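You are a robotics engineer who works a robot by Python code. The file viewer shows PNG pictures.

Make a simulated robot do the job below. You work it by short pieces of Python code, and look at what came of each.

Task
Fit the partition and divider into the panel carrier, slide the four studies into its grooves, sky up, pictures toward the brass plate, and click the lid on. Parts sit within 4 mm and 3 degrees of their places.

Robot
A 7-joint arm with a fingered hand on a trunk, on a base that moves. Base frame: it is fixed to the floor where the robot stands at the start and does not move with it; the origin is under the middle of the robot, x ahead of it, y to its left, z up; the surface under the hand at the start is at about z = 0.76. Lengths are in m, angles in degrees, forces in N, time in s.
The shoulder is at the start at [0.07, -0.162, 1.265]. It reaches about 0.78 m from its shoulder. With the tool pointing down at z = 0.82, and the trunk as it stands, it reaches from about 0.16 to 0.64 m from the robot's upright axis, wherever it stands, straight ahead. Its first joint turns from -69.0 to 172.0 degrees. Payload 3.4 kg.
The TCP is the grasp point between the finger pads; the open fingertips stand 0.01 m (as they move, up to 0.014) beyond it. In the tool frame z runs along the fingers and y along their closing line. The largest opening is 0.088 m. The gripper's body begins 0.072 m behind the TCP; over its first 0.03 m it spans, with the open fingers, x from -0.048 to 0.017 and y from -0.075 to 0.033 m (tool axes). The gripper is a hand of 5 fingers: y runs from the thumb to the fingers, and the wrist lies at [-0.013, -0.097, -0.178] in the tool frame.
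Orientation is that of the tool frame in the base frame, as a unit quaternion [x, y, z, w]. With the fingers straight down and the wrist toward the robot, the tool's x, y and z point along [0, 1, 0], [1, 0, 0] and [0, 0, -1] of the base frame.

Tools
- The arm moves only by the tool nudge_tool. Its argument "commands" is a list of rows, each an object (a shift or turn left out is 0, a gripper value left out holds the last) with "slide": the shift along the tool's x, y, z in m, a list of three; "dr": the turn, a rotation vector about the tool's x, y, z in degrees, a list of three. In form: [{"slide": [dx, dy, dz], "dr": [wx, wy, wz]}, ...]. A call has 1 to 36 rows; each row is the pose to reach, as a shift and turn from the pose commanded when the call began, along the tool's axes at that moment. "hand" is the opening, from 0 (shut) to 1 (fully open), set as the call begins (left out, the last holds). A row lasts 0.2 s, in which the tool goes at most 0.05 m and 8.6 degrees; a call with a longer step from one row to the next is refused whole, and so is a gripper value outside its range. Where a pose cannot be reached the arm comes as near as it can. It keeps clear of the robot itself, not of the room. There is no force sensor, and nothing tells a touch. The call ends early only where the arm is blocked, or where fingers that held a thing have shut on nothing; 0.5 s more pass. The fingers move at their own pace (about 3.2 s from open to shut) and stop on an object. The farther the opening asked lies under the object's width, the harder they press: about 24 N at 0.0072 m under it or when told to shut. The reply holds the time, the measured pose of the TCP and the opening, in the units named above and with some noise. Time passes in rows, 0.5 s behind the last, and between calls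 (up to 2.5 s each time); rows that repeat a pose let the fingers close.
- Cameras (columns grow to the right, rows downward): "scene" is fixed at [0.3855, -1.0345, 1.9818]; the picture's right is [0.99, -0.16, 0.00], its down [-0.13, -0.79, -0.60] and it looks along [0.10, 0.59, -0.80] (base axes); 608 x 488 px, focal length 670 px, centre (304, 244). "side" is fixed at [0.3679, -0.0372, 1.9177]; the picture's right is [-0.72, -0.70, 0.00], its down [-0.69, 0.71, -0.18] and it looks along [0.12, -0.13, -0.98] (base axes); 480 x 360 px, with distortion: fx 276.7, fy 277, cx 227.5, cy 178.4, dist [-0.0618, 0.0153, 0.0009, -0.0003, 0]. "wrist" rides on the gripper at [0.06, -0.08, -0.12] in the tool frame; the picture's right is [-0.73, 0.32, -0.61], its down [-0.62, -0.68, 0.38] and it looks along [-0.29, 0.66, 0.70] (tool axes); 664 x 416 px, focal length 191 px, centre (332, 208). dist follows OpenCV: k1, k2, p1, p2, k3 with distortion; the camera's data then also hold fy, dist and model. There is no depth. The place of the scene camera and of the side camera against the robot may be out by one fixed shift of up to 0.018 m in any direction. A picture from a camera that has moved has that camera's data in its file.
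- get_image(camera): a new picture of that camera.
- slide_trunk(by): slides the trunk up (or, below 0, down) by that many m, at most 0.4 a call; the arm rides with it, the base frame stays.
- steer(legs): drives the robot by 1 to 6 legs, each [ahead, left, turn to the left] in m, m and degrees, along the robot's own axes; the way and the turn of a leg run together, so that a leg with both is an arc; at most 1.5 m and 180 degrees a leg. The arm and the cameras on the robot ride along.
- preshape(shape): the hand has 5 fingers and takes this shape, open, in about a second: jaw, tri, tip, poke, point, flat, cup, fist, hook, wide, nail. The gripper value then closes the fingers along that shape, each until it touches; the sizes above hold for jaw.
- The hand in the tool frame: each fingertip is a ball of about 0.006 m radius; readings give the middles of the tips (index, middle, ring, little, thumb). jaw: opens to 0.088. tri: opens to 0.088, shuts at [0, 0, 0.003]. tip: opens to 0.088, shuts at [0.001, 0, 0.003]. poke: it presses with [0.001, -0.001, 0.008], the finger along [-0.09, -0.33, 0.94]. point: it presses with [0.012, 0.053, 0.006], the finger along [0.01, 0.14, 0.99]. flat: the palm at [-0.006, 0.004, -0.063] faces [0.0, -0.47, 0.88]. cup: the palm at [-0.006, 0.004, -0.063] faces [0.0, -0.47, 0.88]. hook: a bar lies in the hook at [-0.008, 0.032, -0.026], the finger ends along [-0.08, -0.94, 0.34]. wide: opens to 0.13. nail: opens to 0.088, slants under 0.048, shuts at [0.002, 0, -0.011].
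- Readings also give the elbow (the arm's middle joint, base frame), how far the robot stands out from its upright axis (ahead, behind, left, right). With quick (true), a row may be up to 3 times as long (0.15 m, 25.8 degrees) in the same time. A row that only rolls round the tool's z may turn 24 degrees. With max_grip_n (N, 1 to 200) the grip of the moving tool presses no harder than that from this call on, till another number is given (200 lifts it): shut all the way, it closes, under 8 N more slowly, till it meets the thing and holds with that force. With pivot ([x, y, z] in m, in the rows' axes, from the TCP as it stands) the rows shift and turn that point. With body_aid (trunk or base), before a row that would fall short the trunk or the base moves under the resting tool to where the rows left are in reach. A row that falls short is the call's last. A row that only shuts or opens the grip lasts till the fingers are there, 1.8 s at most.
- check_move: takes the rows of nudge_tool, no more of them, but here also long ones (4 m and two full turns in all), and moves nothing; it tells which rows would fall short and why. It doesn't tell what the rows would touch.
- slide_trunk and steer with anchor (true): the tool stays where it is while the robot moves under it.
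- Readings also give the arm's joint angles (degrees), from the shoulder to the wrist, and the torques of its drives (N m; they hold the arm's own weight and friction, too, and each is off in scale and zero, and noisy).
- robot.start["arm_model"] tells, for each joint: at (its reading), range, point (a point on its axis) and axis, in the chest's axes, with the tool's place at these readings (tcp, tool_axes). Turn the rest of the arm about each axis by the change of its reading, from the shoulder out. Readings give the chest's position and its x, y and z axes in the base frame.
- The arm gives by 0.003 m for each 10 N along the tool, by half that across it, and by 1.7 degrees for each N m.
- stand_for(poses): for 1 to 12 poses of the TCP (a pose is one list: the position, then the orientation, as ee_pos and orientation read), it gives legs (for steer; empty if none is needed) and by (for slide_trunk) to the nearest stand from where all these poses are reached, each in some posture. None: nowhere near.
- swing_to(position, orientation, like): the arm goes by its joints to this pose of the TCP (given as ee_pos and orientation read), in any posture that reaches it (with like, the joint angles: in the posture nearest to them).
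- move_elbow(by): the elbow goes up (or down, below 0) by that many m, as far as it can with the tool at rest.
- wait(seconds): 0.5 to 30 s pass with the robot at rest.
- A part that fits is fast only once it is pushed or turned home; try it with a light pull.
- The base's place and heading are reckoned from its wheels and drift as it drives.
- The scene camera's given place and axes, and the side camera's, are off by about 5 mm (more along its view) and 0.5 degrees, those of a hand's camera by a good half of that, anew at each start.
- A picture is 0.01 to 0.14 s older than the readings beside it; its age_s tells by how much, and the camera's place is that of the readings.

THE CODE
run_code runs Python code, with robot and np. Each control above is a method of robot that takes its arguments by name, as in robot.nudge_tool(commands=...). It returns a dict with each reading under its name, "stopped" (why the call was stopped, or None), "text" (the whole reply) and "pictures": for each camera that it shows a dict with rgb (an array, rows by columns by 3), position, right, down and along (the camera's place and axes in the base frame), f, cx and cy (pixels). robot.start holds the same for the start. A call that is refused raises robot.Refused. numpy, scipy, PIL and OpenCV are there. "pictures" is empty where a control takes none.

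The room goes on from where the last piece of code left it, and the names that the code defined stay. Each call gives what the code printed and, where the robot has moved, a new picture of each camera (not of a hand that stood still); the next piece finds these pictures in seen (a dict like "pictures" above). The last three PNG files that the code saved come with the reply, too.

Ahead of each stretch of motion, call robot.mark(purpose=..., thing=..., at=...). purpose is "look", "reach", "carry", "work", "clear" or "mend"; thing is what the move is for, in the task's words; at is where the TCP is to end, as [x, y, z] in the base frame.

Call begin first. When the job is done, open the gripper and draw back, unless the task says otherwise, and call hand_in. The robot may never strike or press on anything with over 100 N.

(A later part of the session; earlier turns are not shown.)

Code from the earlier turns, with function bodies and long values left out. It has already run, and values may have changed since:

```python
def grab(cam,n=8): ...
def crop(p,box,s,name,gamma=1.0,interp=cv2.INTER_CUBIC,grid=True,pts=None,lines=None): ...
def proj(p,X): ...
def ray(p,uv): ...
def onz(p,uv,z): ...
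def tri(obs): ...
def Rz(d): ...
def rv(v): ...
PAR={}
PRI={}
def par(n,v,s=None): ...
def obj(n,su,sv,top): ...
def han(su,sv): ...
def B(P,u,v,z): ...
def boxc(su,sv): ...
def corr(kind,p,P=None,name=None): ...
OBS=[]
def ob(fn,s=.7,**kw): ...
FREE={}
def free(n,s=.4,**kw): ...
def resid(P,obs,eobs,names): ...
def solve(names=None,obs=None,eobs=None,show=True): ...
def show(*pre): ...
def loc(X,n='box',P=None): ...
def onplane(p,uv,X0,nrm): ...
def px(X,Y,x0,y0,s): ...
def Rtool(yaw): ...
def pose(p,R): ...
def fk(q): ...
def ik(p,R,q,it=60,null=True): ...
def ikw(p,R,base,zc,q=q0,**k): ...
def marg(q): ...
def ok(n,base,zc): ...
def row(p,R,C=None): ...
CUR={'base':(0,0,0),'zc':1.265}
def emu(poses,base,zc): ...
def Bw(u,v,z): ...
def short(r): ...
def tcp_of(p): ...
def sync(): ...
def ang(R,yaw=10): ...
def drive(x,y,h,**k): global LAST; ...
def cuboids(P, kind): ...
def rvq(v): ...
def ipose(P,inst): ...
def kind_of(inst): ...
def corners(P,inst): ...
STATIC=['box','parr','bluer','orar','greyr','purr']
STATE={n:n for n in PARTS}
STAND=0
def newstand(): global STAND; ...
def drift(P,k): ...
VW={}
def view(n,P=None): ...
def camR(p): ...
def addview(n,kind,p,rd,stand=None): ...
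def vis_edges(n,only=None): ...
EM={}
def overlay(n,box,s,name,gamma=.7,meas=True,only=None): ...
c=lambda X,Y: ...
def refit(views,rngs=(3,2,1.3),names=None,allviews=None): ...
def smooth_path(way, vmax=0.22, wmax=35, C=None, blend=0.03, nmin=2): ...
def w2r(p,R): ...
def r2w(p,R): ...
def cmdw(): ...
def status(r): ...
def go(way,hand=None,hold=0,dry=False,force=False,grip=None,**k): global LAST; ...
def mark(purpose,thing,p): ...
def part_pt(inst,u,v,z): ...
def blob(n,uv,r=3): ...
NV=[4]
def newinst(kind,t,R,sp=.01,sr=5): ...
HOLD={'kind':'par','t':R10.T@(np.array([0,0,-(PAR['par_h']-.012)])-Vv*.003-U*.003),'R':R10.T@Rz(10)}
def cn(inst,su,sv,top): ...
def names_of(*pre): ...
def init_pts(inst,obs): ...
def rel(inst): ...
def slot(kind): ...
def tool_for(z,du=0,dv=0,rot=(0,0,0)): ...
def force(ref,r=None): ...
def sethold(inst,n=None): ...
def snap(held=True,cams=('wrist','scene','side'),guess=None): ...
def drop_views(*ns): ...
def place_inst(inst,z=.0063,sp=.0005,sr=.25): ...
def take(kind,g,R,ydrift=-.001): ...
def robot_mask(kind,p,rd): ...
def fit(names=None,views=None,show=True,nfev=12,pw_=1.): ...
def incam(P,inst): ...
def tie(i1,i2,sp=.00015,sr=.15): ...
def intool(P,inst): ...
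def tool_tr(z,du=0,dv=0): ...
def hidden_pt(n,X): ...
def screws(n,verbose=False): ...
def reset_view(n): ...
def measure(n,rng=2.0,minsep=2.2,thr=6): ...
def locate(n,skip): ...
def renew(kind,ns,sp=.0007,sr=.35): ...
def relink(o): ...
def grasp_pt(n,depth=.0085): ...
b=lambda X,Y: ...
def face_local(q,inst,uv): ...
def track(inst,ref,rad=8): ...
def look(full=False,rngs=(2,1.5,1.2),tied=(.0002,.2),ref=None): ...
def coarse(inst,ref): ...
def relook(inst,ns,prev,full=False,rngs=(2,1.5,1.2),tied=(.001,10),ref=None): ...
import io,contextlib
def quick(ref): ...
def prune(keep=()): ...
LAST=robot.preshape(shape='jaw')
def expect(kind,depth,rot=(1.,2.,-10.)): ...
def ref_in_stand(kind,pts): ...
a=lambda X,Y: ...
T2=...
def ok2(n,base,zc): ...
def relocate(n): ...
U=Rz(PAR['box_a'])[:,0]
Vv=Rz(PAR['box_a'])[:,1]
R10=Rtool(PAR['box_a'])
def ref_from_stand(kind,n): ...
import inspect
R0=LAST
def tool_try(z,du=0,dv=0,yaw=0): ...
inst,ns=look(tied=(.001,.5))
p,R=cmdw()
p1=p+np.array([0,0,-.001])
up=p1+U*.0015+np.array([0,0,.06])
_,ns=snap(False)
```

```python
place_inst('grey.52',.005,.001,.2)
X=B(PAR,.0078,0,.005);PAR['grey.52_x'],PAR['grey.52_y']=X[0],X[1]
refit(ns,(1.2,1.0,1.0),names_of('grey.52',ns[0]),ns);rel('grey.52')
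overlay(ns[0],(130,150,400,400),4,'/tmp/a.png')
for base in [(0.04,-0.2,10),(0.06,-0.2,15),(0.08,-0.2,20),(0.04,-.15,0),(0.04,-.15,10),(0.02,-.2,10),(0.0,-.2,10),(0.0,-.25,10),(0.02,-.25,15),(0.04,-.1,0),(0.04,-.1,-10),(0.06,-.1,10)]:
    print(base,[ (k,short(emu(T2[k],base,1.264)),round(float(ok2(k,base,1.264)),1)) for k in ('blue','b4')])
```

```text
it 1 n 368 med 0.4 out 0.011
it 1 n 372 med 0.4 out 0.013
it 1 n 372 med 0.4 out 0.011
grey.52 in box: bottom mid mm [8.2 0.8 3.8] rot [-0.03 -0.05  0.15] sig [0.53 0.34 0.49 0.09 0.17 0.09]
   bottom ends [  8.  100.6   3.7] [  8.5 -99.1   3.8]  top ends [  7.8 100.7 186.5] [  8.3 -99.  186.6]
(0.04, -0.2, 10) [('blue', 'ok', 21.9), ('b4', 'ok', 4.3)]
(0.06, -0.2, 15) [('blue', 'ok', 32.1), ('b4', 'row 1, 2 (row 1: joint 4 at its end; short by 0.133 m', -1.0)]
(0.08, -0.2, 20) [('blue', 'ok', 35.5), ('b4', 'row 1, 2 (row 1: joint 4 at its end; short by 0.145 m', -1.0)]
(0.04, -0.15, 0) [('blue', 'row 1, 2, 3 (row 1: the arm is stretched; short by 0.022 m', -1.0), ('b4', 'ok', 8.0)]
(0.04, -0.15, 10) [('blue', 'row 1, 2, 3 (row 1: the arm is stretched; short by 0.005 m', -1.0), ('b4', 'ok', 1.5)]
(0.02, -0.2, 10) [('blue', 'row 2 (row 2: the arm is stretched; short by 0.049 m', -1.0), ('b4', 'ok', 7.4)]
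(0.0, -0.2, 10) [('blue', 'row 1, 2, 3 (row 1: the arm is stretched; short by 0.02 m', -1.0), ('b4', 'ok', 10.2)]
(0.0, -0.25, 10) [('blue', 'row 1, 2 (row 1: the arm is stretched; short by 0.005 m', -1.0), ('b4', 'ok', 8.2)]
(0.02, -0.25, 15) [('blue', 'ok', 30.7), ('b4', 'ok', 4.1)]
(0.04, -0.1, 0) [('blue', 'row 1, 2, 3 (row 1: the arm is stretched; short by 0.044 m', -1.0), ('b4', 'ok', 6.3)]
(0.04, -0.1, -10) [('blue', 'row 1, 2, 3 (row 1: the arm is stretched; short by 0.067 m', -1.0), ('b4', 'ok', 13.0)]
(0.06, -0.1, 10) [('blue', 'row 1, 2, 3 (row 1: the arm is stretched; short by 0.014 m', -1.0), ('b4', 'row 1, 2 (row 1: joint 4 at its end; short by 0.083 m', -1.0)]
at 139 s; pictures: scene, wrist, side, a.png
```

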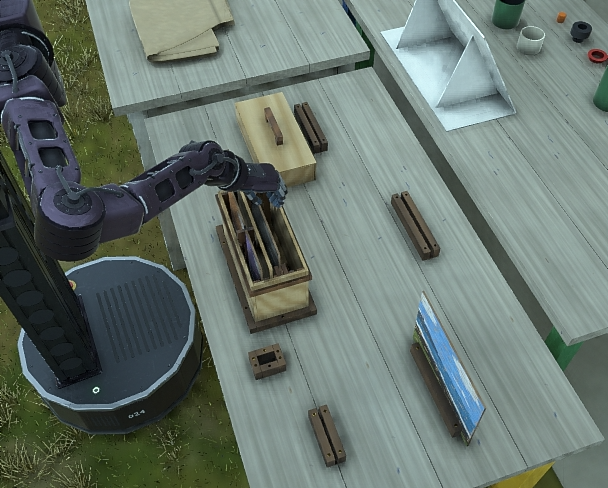

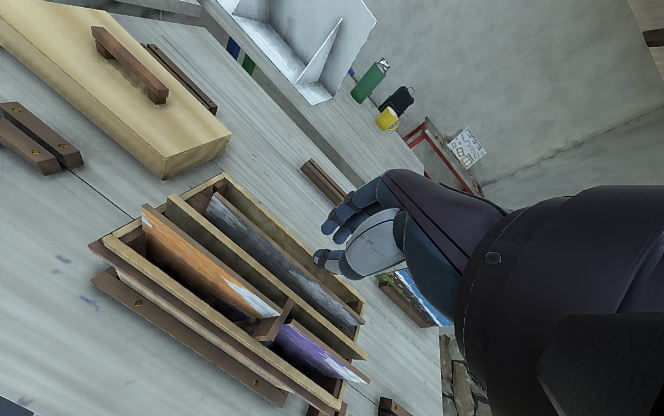

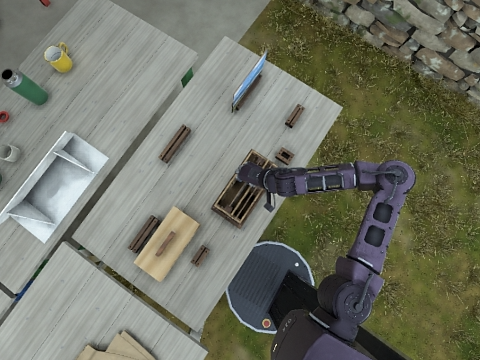

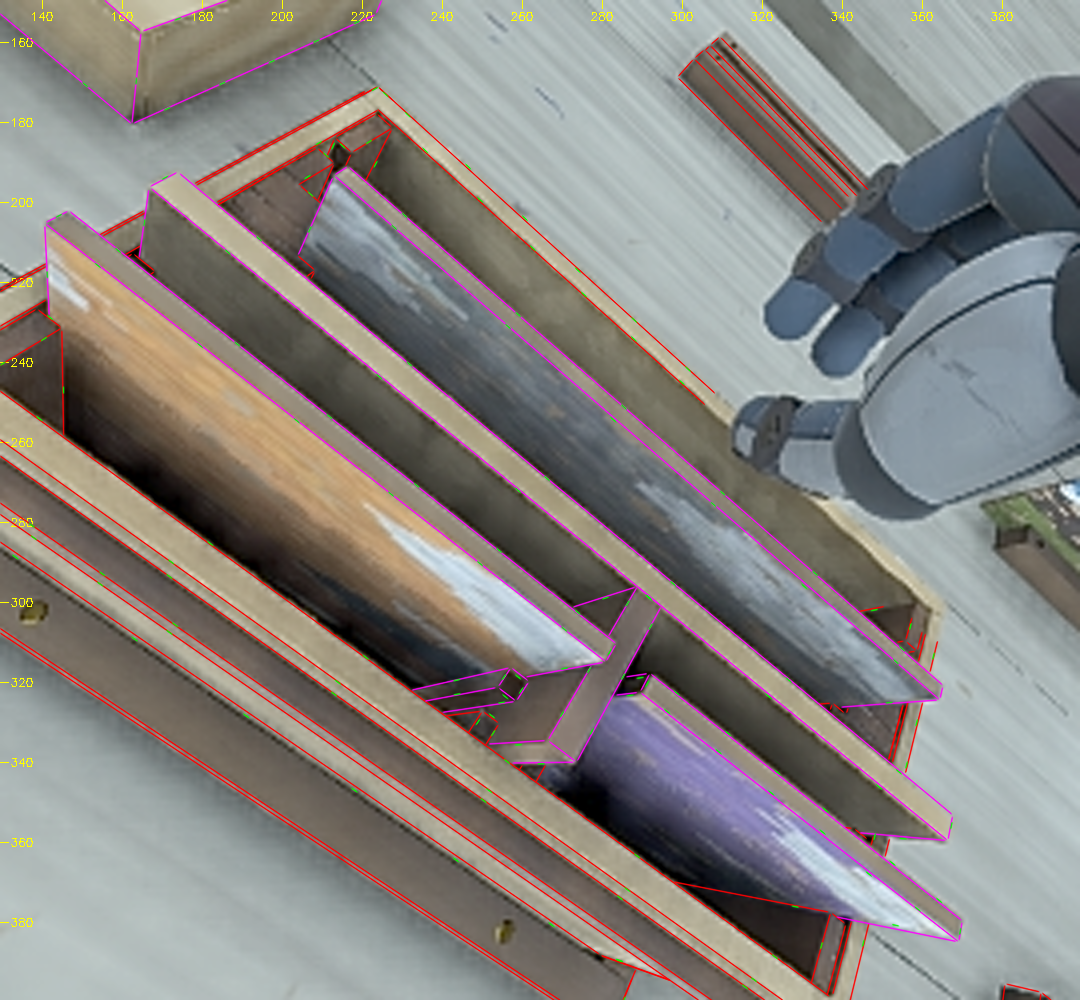

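```python
n='blue'
g=grasp_pt(n,.012)+U*.0005+Vv*.001
print(g,loc(g),loc(part_pt(n,0,0,PAR['blue_h']-.012)), loc(part_pt(n,0,0,.05)))
mark('reach','blue study',g)
drive(0.06,-0.21,15)
newstand();_,ns=snap(False);relocate(ns[0])
overlay(ns[0],(0,0,664,416),2,'/tmp/a.png')
print(cmdw()[0],ang(cmdw()[1]))
```

```text
[ 0.7317 -0.5358  0.9306] [ 0.2408 -0.3787  0.1697] [ 0.235  -0.3797  0.1696] [ 0.2393 -0.3797  0.05  ]
t: 141.7
ee_pos: [0.5449, -0.422, 0.9978]
orientation: [0.586, 0.809, 0.04, 0.018]
width: 0.0136
shape: jaw
fingertips: [[0.0051, 0.0131, 0.0031], [-0.0084, 0.0135, 0.0036], [-0.0227, 0.0127, 0.0003], [-0.0361, 0.0154, -0.0105], [-0.0005, -0.0124, 0.0028]]
joint angles: [97.4, 93.9, -118.8, 125.8, 45.0, -39.8, 50.1]
joint torques: [4.85, -0.53, 4.41, 0.81, -0.37, 0.28, 0.03]
elbow: [0.2588, -0.6373, 1.2492]
trunk travel left (down, up): [-0.749, 0.191]
robot x, y, heading: [0.0603, -0.2066, 15.1]
stands out: [0.452, 0.261, 0.261, 0.54]
chest position: [0.061, -0.2065, 1.2619]
chest axes: [[0.9646, 0.2637, 0.0], [-0.2637, 0.9646, 0.0029], [0.0008, -0.0028, 1.0]] 
cmd [ 0.5431 -0.4223  0.9976] [ 1.1968 -4.8262  8.0208] 0.0010580744507302509
it 1 n 102 med 1.01 out 0.098
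st4_x=-0.0007(0.0008) st4_y=0.0049(0.0010) st4_a=-0.8877(0.1203)
[ 0.539  -0.4249  0.9976] [ 1.1592 -4.8345  7.1337]
at 142 s; pictures: scene, wrist, side, a.png
```

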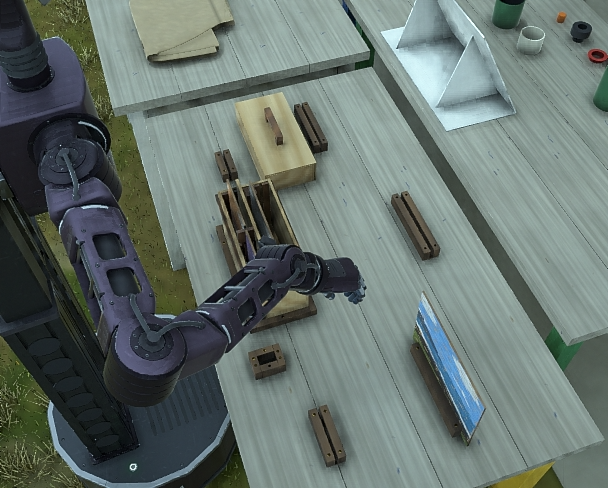

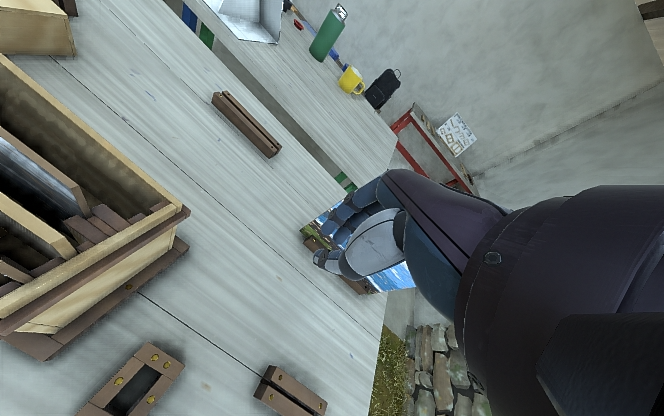

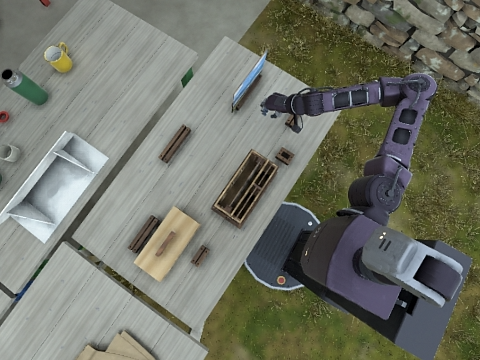

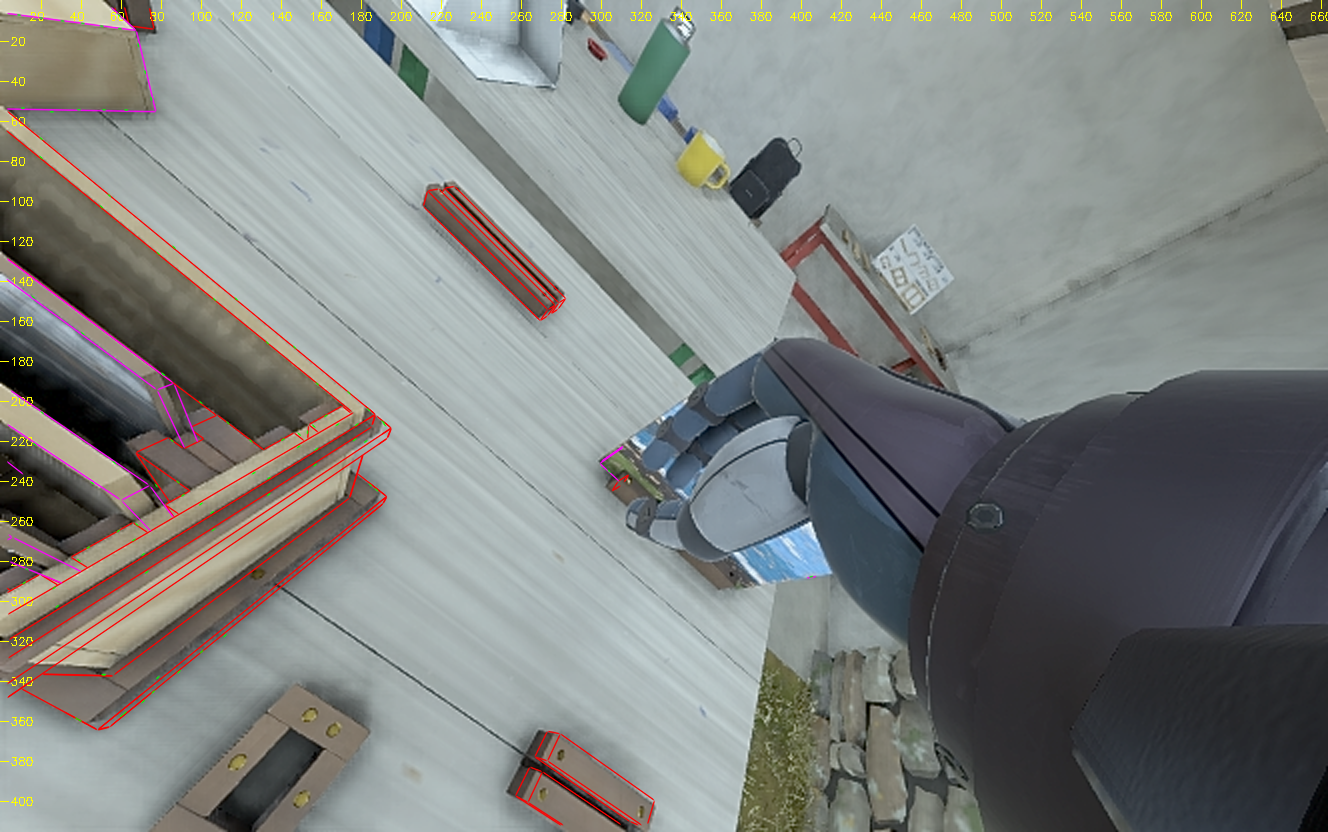

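```python
show('st3','st4',ns[0])
```

```text
st3_x=0.0016(0.0000) st3_y=-0.0000(0.0001) st3_a=-0.6382(0.0120)
st4_x=-0.0007(0.0008) st4_y=0.0049(0.0010) st4_a=-0.8877(0.1203)
w53_dx=-0.0000(0.0007) w53_ex=-0.0222(0.0765) w53_dy=0.0001(0.0007) w53_ey=0.3141(0.0658) w53_dz=-0.0014(0.0002) w53_ez=-0.2126(0.0791)
at 142 s; pictures: none, as the robot has not moved
```

```python
def reloc_multi(n,span=(-.007,0,.007),skip=None):
    st=f'st{STAND}';res=[];x0={a:PRI[f'{st}_{a}'][0] for a in 'xya'}
    for dx in span:
        for dy in span:
            OBS[:]=[o for o in OBS if o[0]!=n]
            for k in names_of(n): PAR[k]=0.
            PAR[st+'_x'],PAR[st+'_y'],PAR[st+'_a']=x0['x']+dx,x0['y']+dy,x0['a']
            buf=io.StringIO()
            with contextlib.redirect_stdout(buf):
                for rg in (4,3,2,1.3):
                    measure(n,rg);EM[n]=[r for r in EM[n] if r[0]!=skip];fit(names_of(n,st),[n],show=rg<2)
            w=buf.getvalue().split();res.append((float(w[5])/int(w[3]),buf.getvalue().strip(),{k:PAR[k] for k in names_of(n,st)}))
            print(dx,dy,res[-1][1],[round(PAR[st+'_'+a],4) for a in 'xya'])
    PAR.update(min(res,key=lambda r:r[0])[2]);screws(n)
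    for rg in (2,1.3): measure(n,rg);EM[n]=[r for r in EM[n] if r[0]!=skip];fit(names_of(n,st),[n])
    show(st,n)
reloc_multi(ns[0])
overlay(ns[0],(0,0,664,416),2,'/tmp/a.png')
```

```text
-0.007 -0.007 it 1 n 107 med 0.54 out 0.019 [-0.0044, -0.0053, -0.5114]
-0.007 0 it 1 n 83 med 1.0 out 0.12 [-0.0055, 0.0008, -0.3882]
-0.007 0.007 it 1 n 79 med 1.06 out 0.127 [-0.007, 0.0055, -0.5161]
0 -0.007 it 1 n 113 med 0.6 out 0.053 [0.0008, -0.012, -0.3567]
0 0 it 1 n 102 med 1.01 out 0.098 [-0.0007, 0.0049, -0.8877]
0 0.007 it 1 n 79 med 1.0 out 0.127 [0.0028, 0.0097, -1.1895]
0.007 -0.007 it 1 n 77 med 1.07 out 0.039 [0.0105, -0.008, -0.8175]
0.007 0 it 1 n 102 med 0.73 out 0.02 [0.0097, -0.0038, -0.3281]
0.007 0.007 it 1 n 73 med 0.95 out 0.123 [0.0077, 0.0087, -0.6593]
it 1 n 121 med 0.68 out 0.083
it 1 n 113 med 0.57 out 0.035
st4_x=-0.0045(0.0008) st4_y=-0.0052(0.0011) st4_a=-0.5306(0.1226)
w53_dx=-0.0001(0.0007) w53_ex=-0.1627(0.0769) w53_dy=-0.0001(0.0007) w53_ey=-0.2291(0.0657) w53_dz=0.0003(0.0002) w53_ez=-0.0359(0.0782)
at 142 s; pictures: a.png
```

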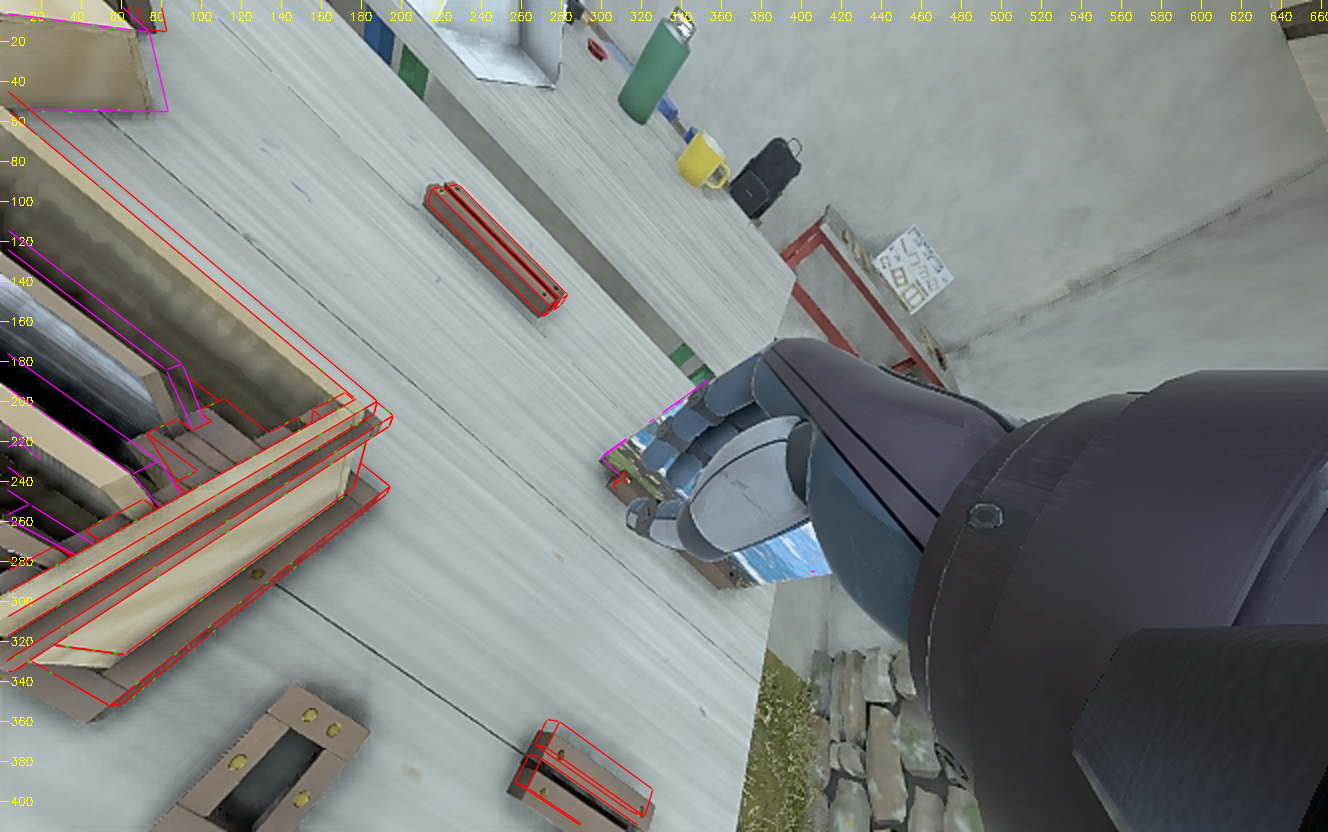

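```python
n0=ns[0]
OBS[:]=[o for o in OBS if o[0]!=n0]
for k in names_of(n0): PAR[k]=0.
for a in 'xya': PAR['st4_'+a]=PRI['st4_'+a][0]
q=view(n0)
for nm,fn in FREE.items():
    X=fn(PAR);uv=proj(q,X)[0]
    if 0<uv[0]<664 and 0<uv[1]<416 and (X-q['position'])@q['along']>0: print(nm,np.round(X,4),np.round(uv,1))
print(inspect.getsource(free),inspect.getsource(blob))
crop(VW[n0]['p'],(0,160,340,416),3,'/tmp/a.png',gamma=.7)
```

```text
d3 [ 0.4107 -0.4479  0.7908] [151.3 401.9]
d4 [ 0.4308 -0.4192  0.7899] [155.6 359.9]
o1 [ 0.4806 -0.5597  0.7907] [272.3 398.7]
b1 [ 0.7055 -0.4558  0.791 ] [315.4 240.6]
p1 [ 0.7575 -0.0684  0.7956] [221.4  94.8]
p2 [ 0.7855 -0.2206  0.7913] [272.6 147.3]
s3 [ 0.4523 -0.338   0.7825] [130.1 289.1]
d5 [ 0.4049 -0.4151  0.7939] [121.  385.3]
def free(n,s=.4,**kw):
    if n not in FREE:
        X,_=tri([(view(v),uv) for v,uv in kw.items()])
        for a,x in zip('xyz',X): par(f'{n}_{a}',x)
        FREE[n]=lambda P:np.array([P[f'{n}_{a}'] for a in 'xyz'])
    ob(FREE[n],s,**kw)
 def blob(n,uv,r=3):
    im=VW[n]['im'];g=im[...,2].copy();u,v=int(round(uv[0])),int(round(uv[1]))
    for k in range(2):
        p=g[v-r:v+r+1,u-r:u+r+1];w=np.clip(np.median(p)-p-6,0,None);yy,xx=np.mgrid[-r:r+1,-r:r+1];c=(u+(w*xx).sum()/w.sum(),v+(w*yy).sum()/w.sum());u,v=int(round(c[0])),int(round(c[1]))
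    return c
at 142 s; pictures: a.png
```

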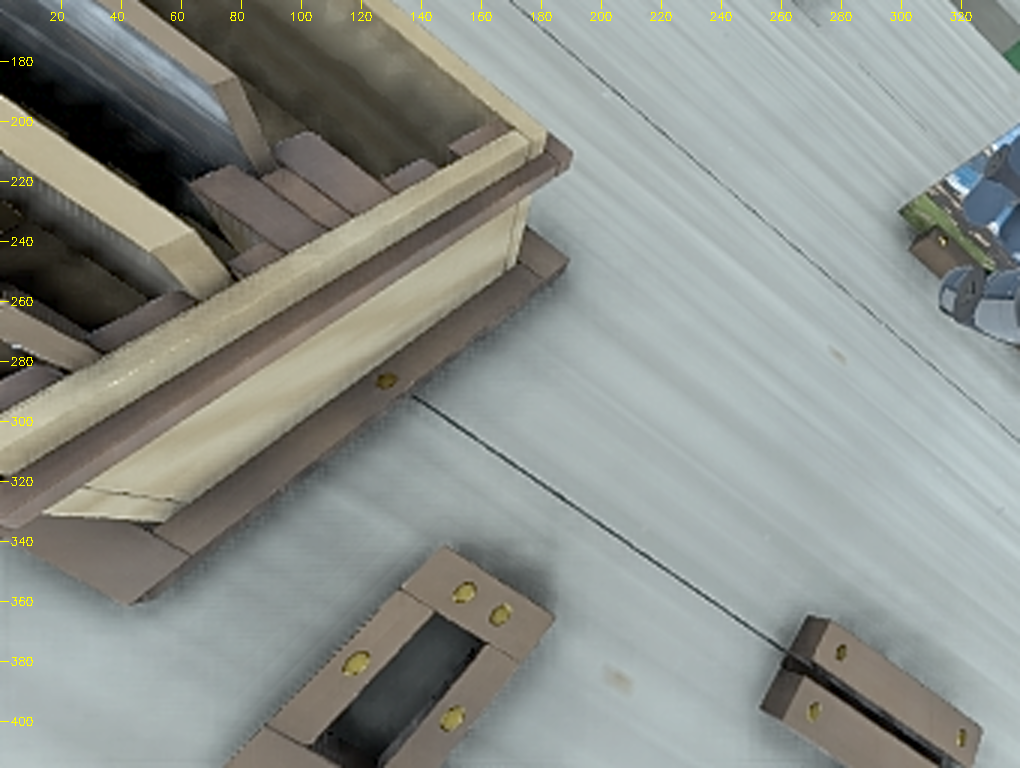

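```python
for nm,uv in (('d3',(150.7,399.2)),('d4',(154.5,357.2)),('o1',(271,397)),('b1',(314,240)),('s3',(128.5,286.7)),('d5',(118.7,380.7))):
    free(nm,.5,**{n0:uv})
fit(names_of(n0,'st4'),[n0]);show('st4')
for rg in (2.5,2,1.3): measure(n0,rg);fit(names_of(n0,'st4'),[n0])
show('st4',n0)
overlay(n0,(0,0,664,416),2,'/tmp/a.png')
```

```text
it 2 n 117 med 0.72 out 0.111
st4_x=-0.0046(0.0008) st4_y=-0.0055(0.0011) st4_a=-0.4764(0.1234)
it 1 n 128 med 0.95 out 0.203
it 1 n 126 med 0.79 out 0.175
it 1 n 117 med 0.72 out 0.111
st4_x=-0.0046(0.0008) st4_y=-0.0055(0.0011) st4_a=-0.4781(0.1234)
w53_dx=-0.0001(0.0007) w53_ex=-0.1625(0.0770) w53_dy=-0.0001(0.0007) w53_ey=-0.2079(0.0664) w53_dz=0.0004(0.0002) w53_ez=-0.0540(0.0783)
at 142 s; pictures: a.png
```

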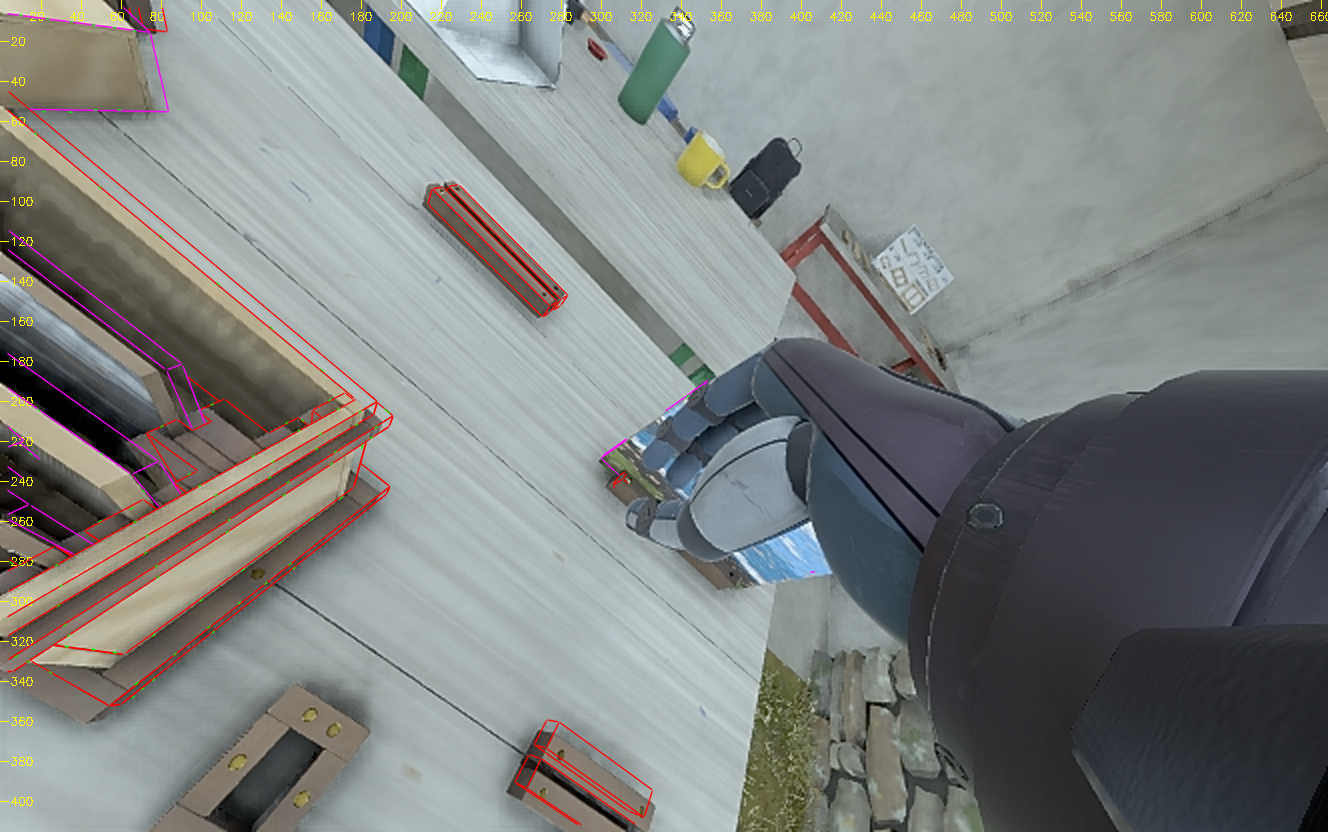

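```python
EM[n0]=[]
fit(names_of(n0,'st4'),[n0]);fit(names_of(n0,'st4'),[n0]);show('st4')
for rg in (2.5,2,1.3): measure(n0,rg);fit(names_of(n0,'st4'),[n0])
show('st4',n0)
overlay(n0,(0,0,664,416),2,'/tmp/a.png')
```

```text
it 2 n 24 med 0.47 out 0.042
it 0 n 24 med 0.47 out 0.042
st4_x=0.0008(0.0011) st4_y=-0.0035(0.0015) st4_a=-0.5849(0.1710)
it 2 n 158 med 0.83 out 0.089
it 2 n 164 med 0.9 out 0.091
it 2 n 160 med 0.82 out 0.069
st4_x=-0.0002(0.0008) st4_y=-0.0036(0.0010) st4_a=-0.5801(0.1194)
w53_dx=-0.0000(0.0007) w53_ex=0.0980(0.0757) w53_dy=-0.0000(0.0007) w53_ey=0.1099(0.0604) w53_dz=-0.0008(0.0002) w53_ez=-0.0030(0.0772)
at 142 s; pictures: a.png
```

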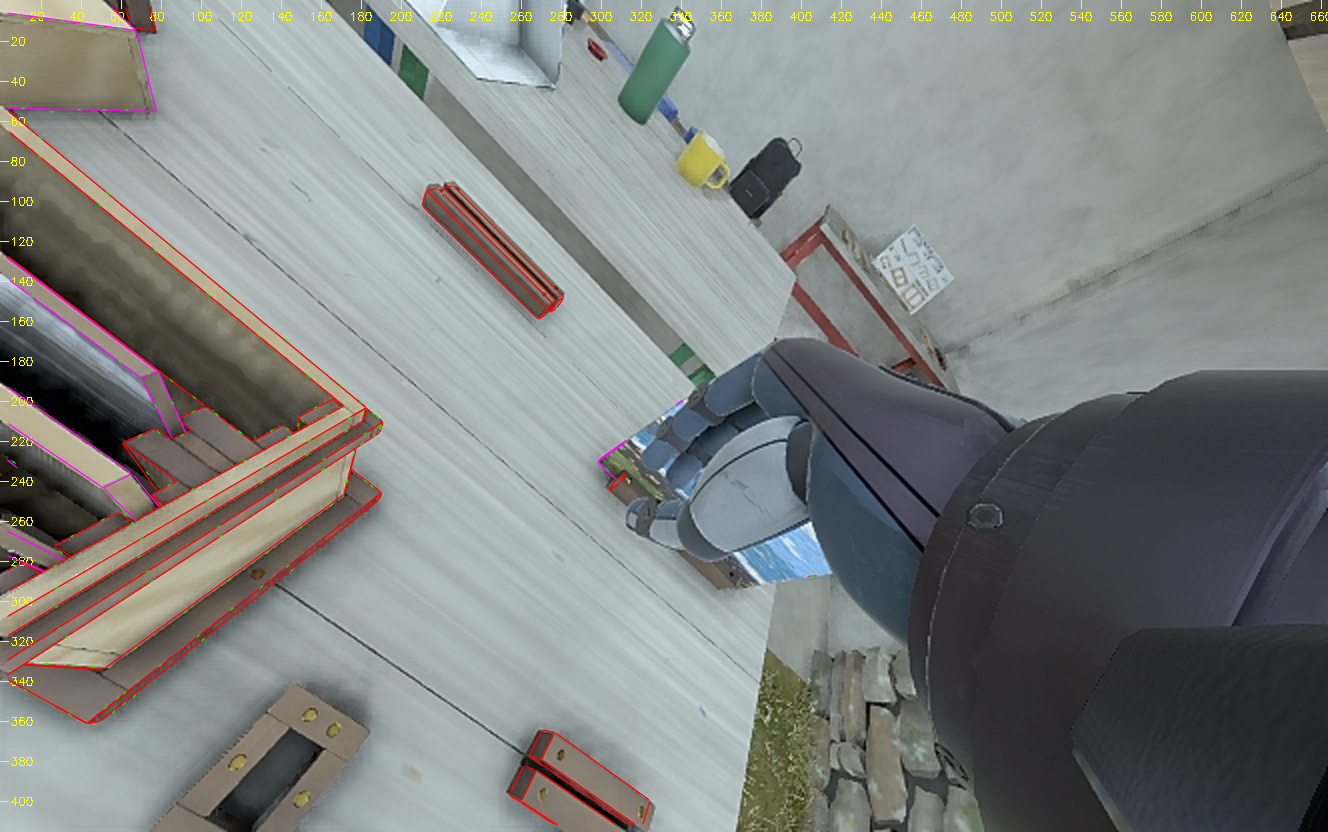

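```python
overlay(n0,(100,180,200,250),10,'/tmp/b.png')
KEEP53=n0
n='blue'
g=grasp_pt(n,.012)+U*.0005+Vv*.001
Z=np.array([0,0,1.])
mark('reach','blue study',g)
go([(g-U*.015+Z*.05,R10),(g-U*.003+Z*.028,R10)],hand=.35,vmax=.16,blend=.015)
_,ns=snap(False);locate(ns[0],None)
refit(ns,(2,1.3),names_of(ns[0])+['blue_x','blue_y','blue_a','blue_rv'],None);rel('blue');show(ns[0])
overlay(ns[0],(150,100,480,416),3,'/tmp/a.png')
```

```text
t 144.9 stopped None ee [0.7333, -0.525, 0.9576] err mm [ 1.1  0.9 -1. ] ang [ 0.24 -0.1   0.55] width 0.0299 
 q [85.5, 63.2, -114.1, 57.1, 110.0, -28.6, -8.2] tq [13.12, 1.49, 3.33, -1.42, 0.04, 0.6, 0.03] 
 tips [[0.0045, 0.0203, 0.0041], [-0.01, 0.0207, 0.0029], [-0.0226, 0.0218, 0.0003], [-0.0364, 0.0236, -0.0099], [0.0006, -0.0217, 0.0032]]
it 1 n 4597 med 0.35 out 0.007
it 0 n 4597 med 0.35 out 0.007
blue in box: bottom mid mm [ 241.  -379.7    0. ] rot [ 0.   -2.02  0.11] sig [0.16 0.1  0.   0.   0.06 0.04]
   bottom ends [ 240.8 -259.7    0. ] [ 241.2 -499.7    0. ]  top ends [ 234.4 -259.7  181.6] [ 234.8 -499.7  181.6]
w54_dx=0.0009(0.0003) w54_ex=0.0228(0.0741) w54_dy=-0.0001(0.0004) w54_ey=0.0672(0.0681) w54_dz=-0.0007(0.0003) w54_ez=-0.0236(0.0569)
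at 145 s; pictures: scene, wrist, side, b.png, a.png
```

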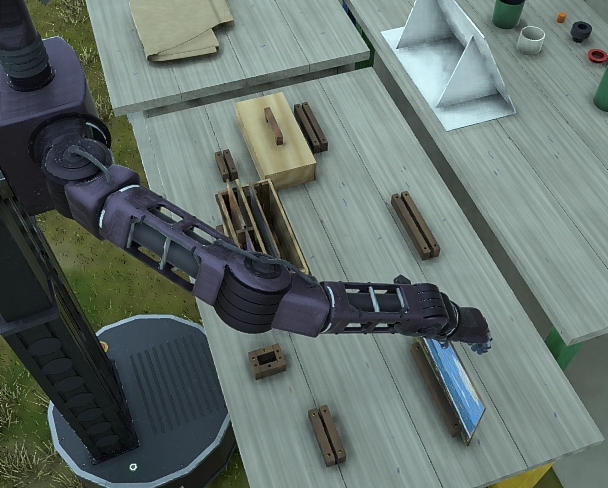

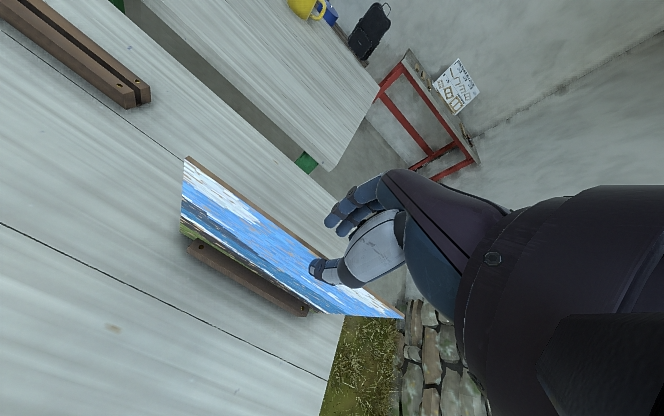

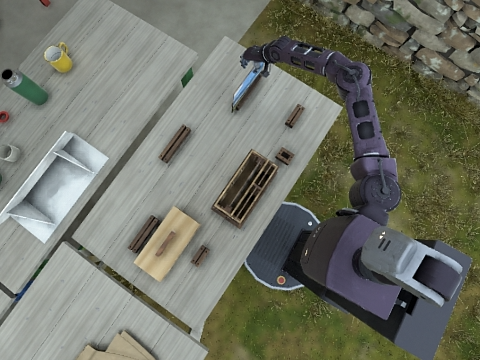

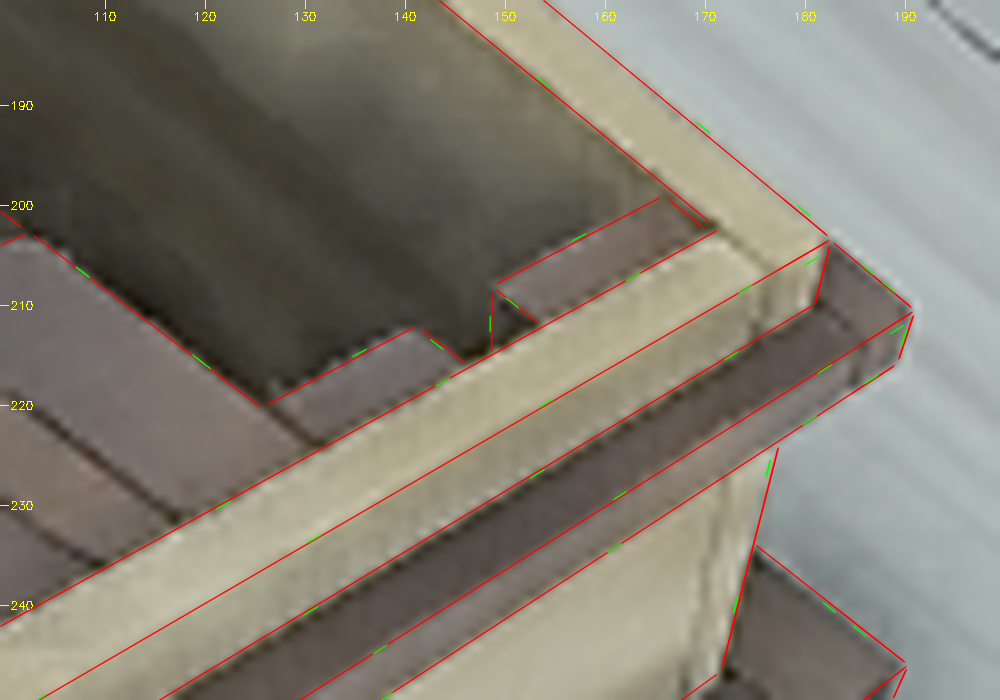

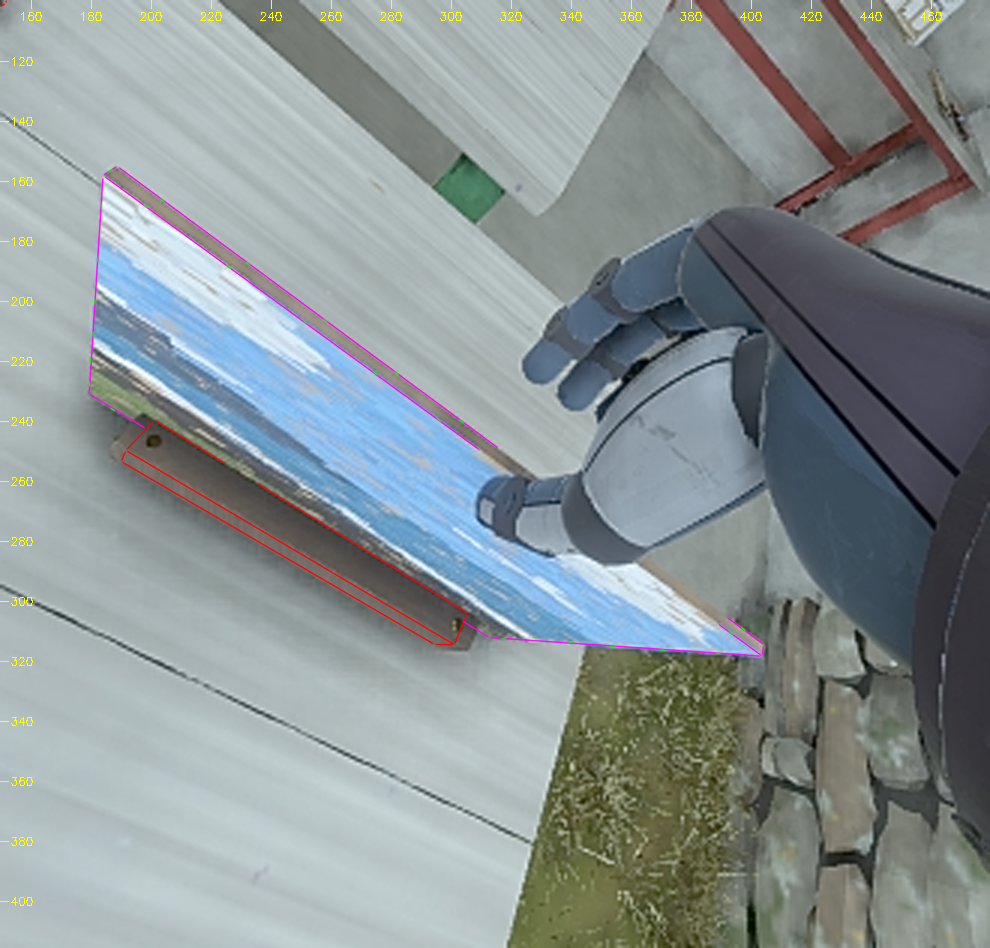

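```python
BREF=ref_from_stand(n,ns[0])
g=grasp_pt(n,.011)+U*.0005+Vv*.001-np.array([PAR['w54_d'+a] for a in 'xyz'])*.7
take('blue',g,R10,-.003)
go([(g,R10)],vmax=.06)
go(None,hand=0,hold=1)
```

```text
hold t [ -1.    3.2 197.7] rot [ 0.   -2.02  0.11]
t 146.2 stopped None ee [0.7347, -0.5254, 0.9315] err mm [ 0.2 -0.1 -0.7] ang [ 0.24 -0.1   0.55] width 0.0299 
 q [79.5, 60.8, -110.7, 52.4, 114.0, -26.7, -12.9] tq [12.61, 1.57, 3.72, -1.51, 0.1, 0.59, 0.0] 
 tips [[0.0045, 0.0203, 0.0041], [-0.01, 0.0207, 0.0029], [-0.0226, 0.0218, 0.0003], [-0.0364, 0.0236, -0.0099], [0.0006, -0.0217, 0.0032]]
t 148.0 stopped None ee [0.7342, -0.5252, 0.9313] err mm [-0.3  0.1 -0.9] ang [0.25 0.06 0.87] width 0.0001 
 q [79.4, 60.8, -110.6, 52.4, 114.0, -26.8, -13.3] tq [13.32, 2.06, 4.02, -1.52, 0.38, 0.6, 0.17] 
 tips [[0.004, 0.0038, 0.0034], [-0.0077, 0.0039, 0.0021], [-0.0228, 0.0038, 0.0002], [-0.0362, 0.003, -0.0102], [-0.0001, -0.007, 0.0027]]
at 148 s; pictures: scene, wrist, side
```

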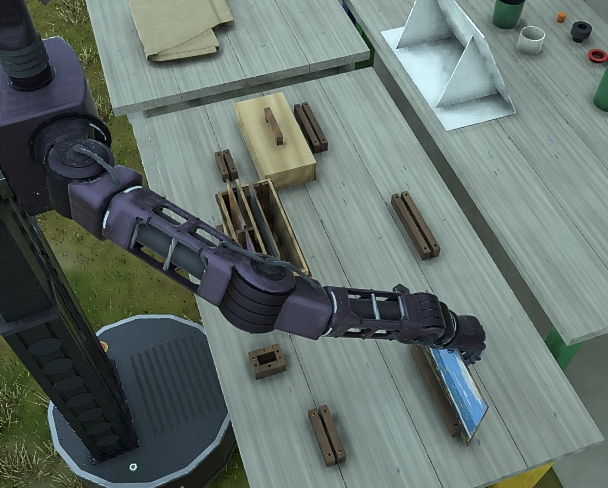

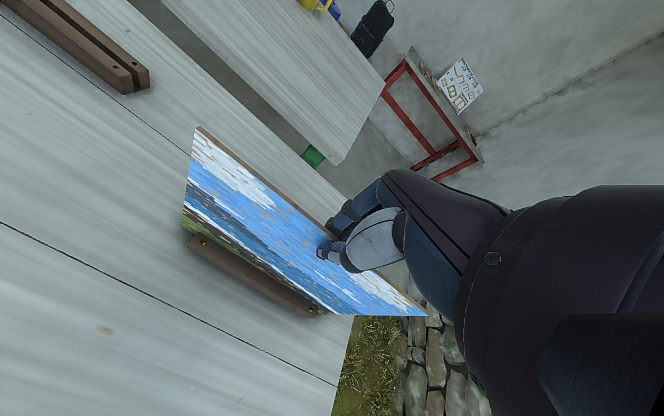

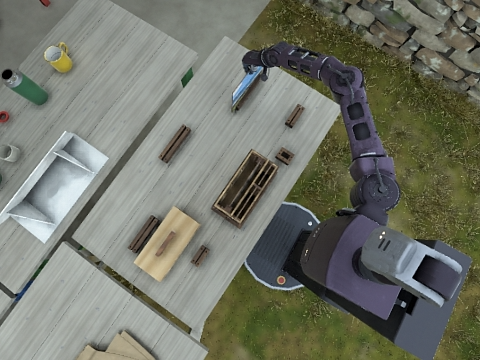

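```python
keep=dict(HOLD);expect('blue',.012,(-1,4.5,-7.5))
T2['b4']=[tool_for(.215,du=.025),tool_for(.15),tool_for(.006)];HOLD.update(keep)
for base in [(-0.04,0.02,15),(-0.04,-0.03,15),(-0.06,-0.08,15),(-0.04,-0.08,15),(-0.06,-0.04,15),(-0.07,-0.03,15),(-0.06,-0.12,15),(-0.05,-.05,10),(-0.03,-.05,5),(-0.03,0,5)]:
    print(base,[ (k,short(emu(T2[k],base,1.264))[:40],round(float(ok2(k,base,1.264)),1)) for k in ('b4','lid','bl')])
```

```text
(-0.04, 0.02, 15) [('b4', 'ok', 18.5), ('lid', 'ok', 12.8), ('bl', 'ok', 13.3)]
(-0.04, -0.03, 15) [('b4', 'ok', 15.3), ('lid', 'ok', 13.2), ('bl', 'ok', 9.4)]
(-0.06, -0.08, 15) [('b4', 'ok', 14.8), ('lid', 'ok', 13.2), ('bl', 'ok', 10.9)]
(-0.04, -0.08, 15) [('b4', 'ok', 13.3), ('lid', 'ok', 12.7), ('bl', 'ok', 7.6)]
(-0.06, -0.04, 15) [('b4', 'ok', 16.1), ('lid', 'ok', 13.7), ('bl', 'ok', 13.4)]
(-0.07, -0.03, 15) [('b4', 'ok', 17.1), ('lid', 'ok', 14.1), ('bl', 'ok', 16.2)]
(-0.06, -0.12, 15) [('b4', 'ok', 14.0), ('lid', 'row 2 (row 2: the arm would meet the rob', -1.0), ('bl', 'ok', 8.6)]
(-0.05, -0.05, 10) [('b4', 'ok', 16.8), ('lid', 'ok', 13.7), ('bl', 'ok', 13.2)]
(-0.03, -0.05, 5) [('b4', 'ok', 17.4), ('lid', 'ok', 11.6), ('bl', 'ok', 11.3)]
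(-0.03, 0, 5) [('b4', 'ok', 18.8), ('lid', 'ok', 13.8), ('bl', 'ok', 13.6)]
at 148 s; pictures: scene, wrist, side
```

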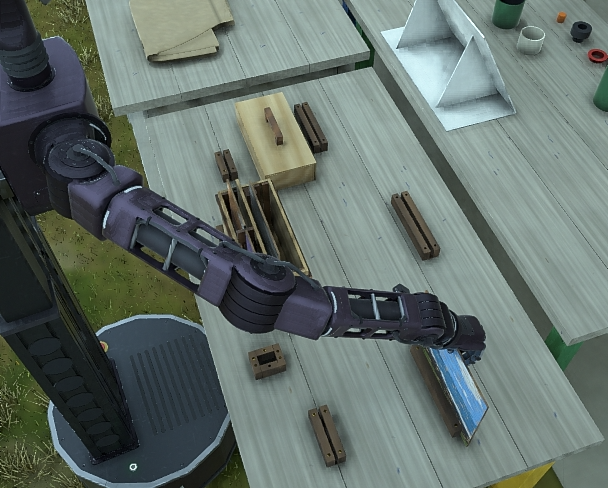

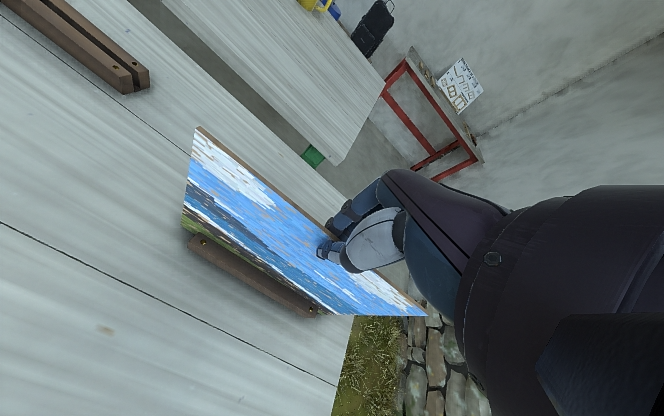

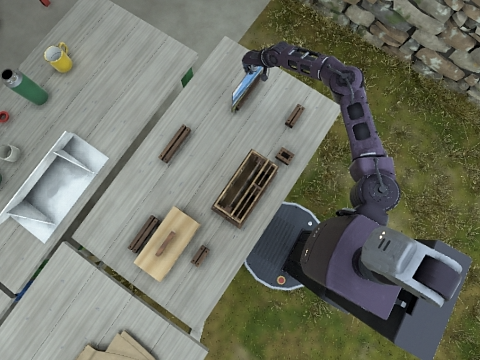

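```python
G2=(-0.06,-0.01,15)
Dl=np.array([G2[0]-CUR['base'][0],G2[1]-CUR['base'][1],0])
expect('blue',.012,(-1,4,-7.5));hp,hR=tool_for(.215,du=.025,dv=-.01)
mark('carry','blue study',tool_for(.007)[0])
go([(g+Z*.055,R10),(hp-Dl,hR)],vmax=.12,wmax=10,blend=.015)
# in-camera guess for the fit
_,ns=snap(False);locate(ns[0],STATE['blue'])
p,R=cmdw();sv=NV[0];NV[0]=int(ns[0][1:]);inst=newinst('blue',p+R@HOLD['t'],R@HOLD['R']);NV[0]=sv
for m in ns: VW[m]['insts']=STATIC+list(STATE.values())
inst,ns=relook(inst,ns,None,ref=BREF)
overlay(ns[0],(130,100,460,416),3,'/tmp/a.png')
```

```text
t 152.2 stopped None ee [0.6135, -0.3899, 1.1456] err mm [-0.8  0.6 -0.2] ang [ 1.38 -3.78  7.91] width 0.0001 
 q [118.2, 80.5, -110.2, 114.1, 75.4, -60.0, 35.9] tq [8.96, -3.11, 5.41, -0.71, -0.35, 0.61, 0.02] 
 tips [[0.0048, 0.0045, 0.0042], [-0.0107, 0.0029, 0.0034], [-0.0227, 0.0027, 0.0], [-0.0367, -0.0002, -0.0102], [0.0009, -0.007, 0.0031]]
   coarse [ 1.  -2.1 -2.6] 14.6
   tracked 148
blue.55 in box: bottom mid mm [ 149.1 -223.9  215.4] rot [ 0.38 -0.94 -2.56] sig [0.11 0.18 0.33 0.07 0.05 0.05]
   bottom ends [ 154.5 -104.1  216.2] [ 143.8 -343.8  214.5]  top ends [ 151.5 -105.2  397.8] [ 140.8 -344.9  396.2]
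   hold t [ -2.4  -9.5 169.2] rot [ -0.78   3.02 -10.07]
   slot [34.2  0. ]
at 152 s; pictures: scene, wrist, side, a.png
```

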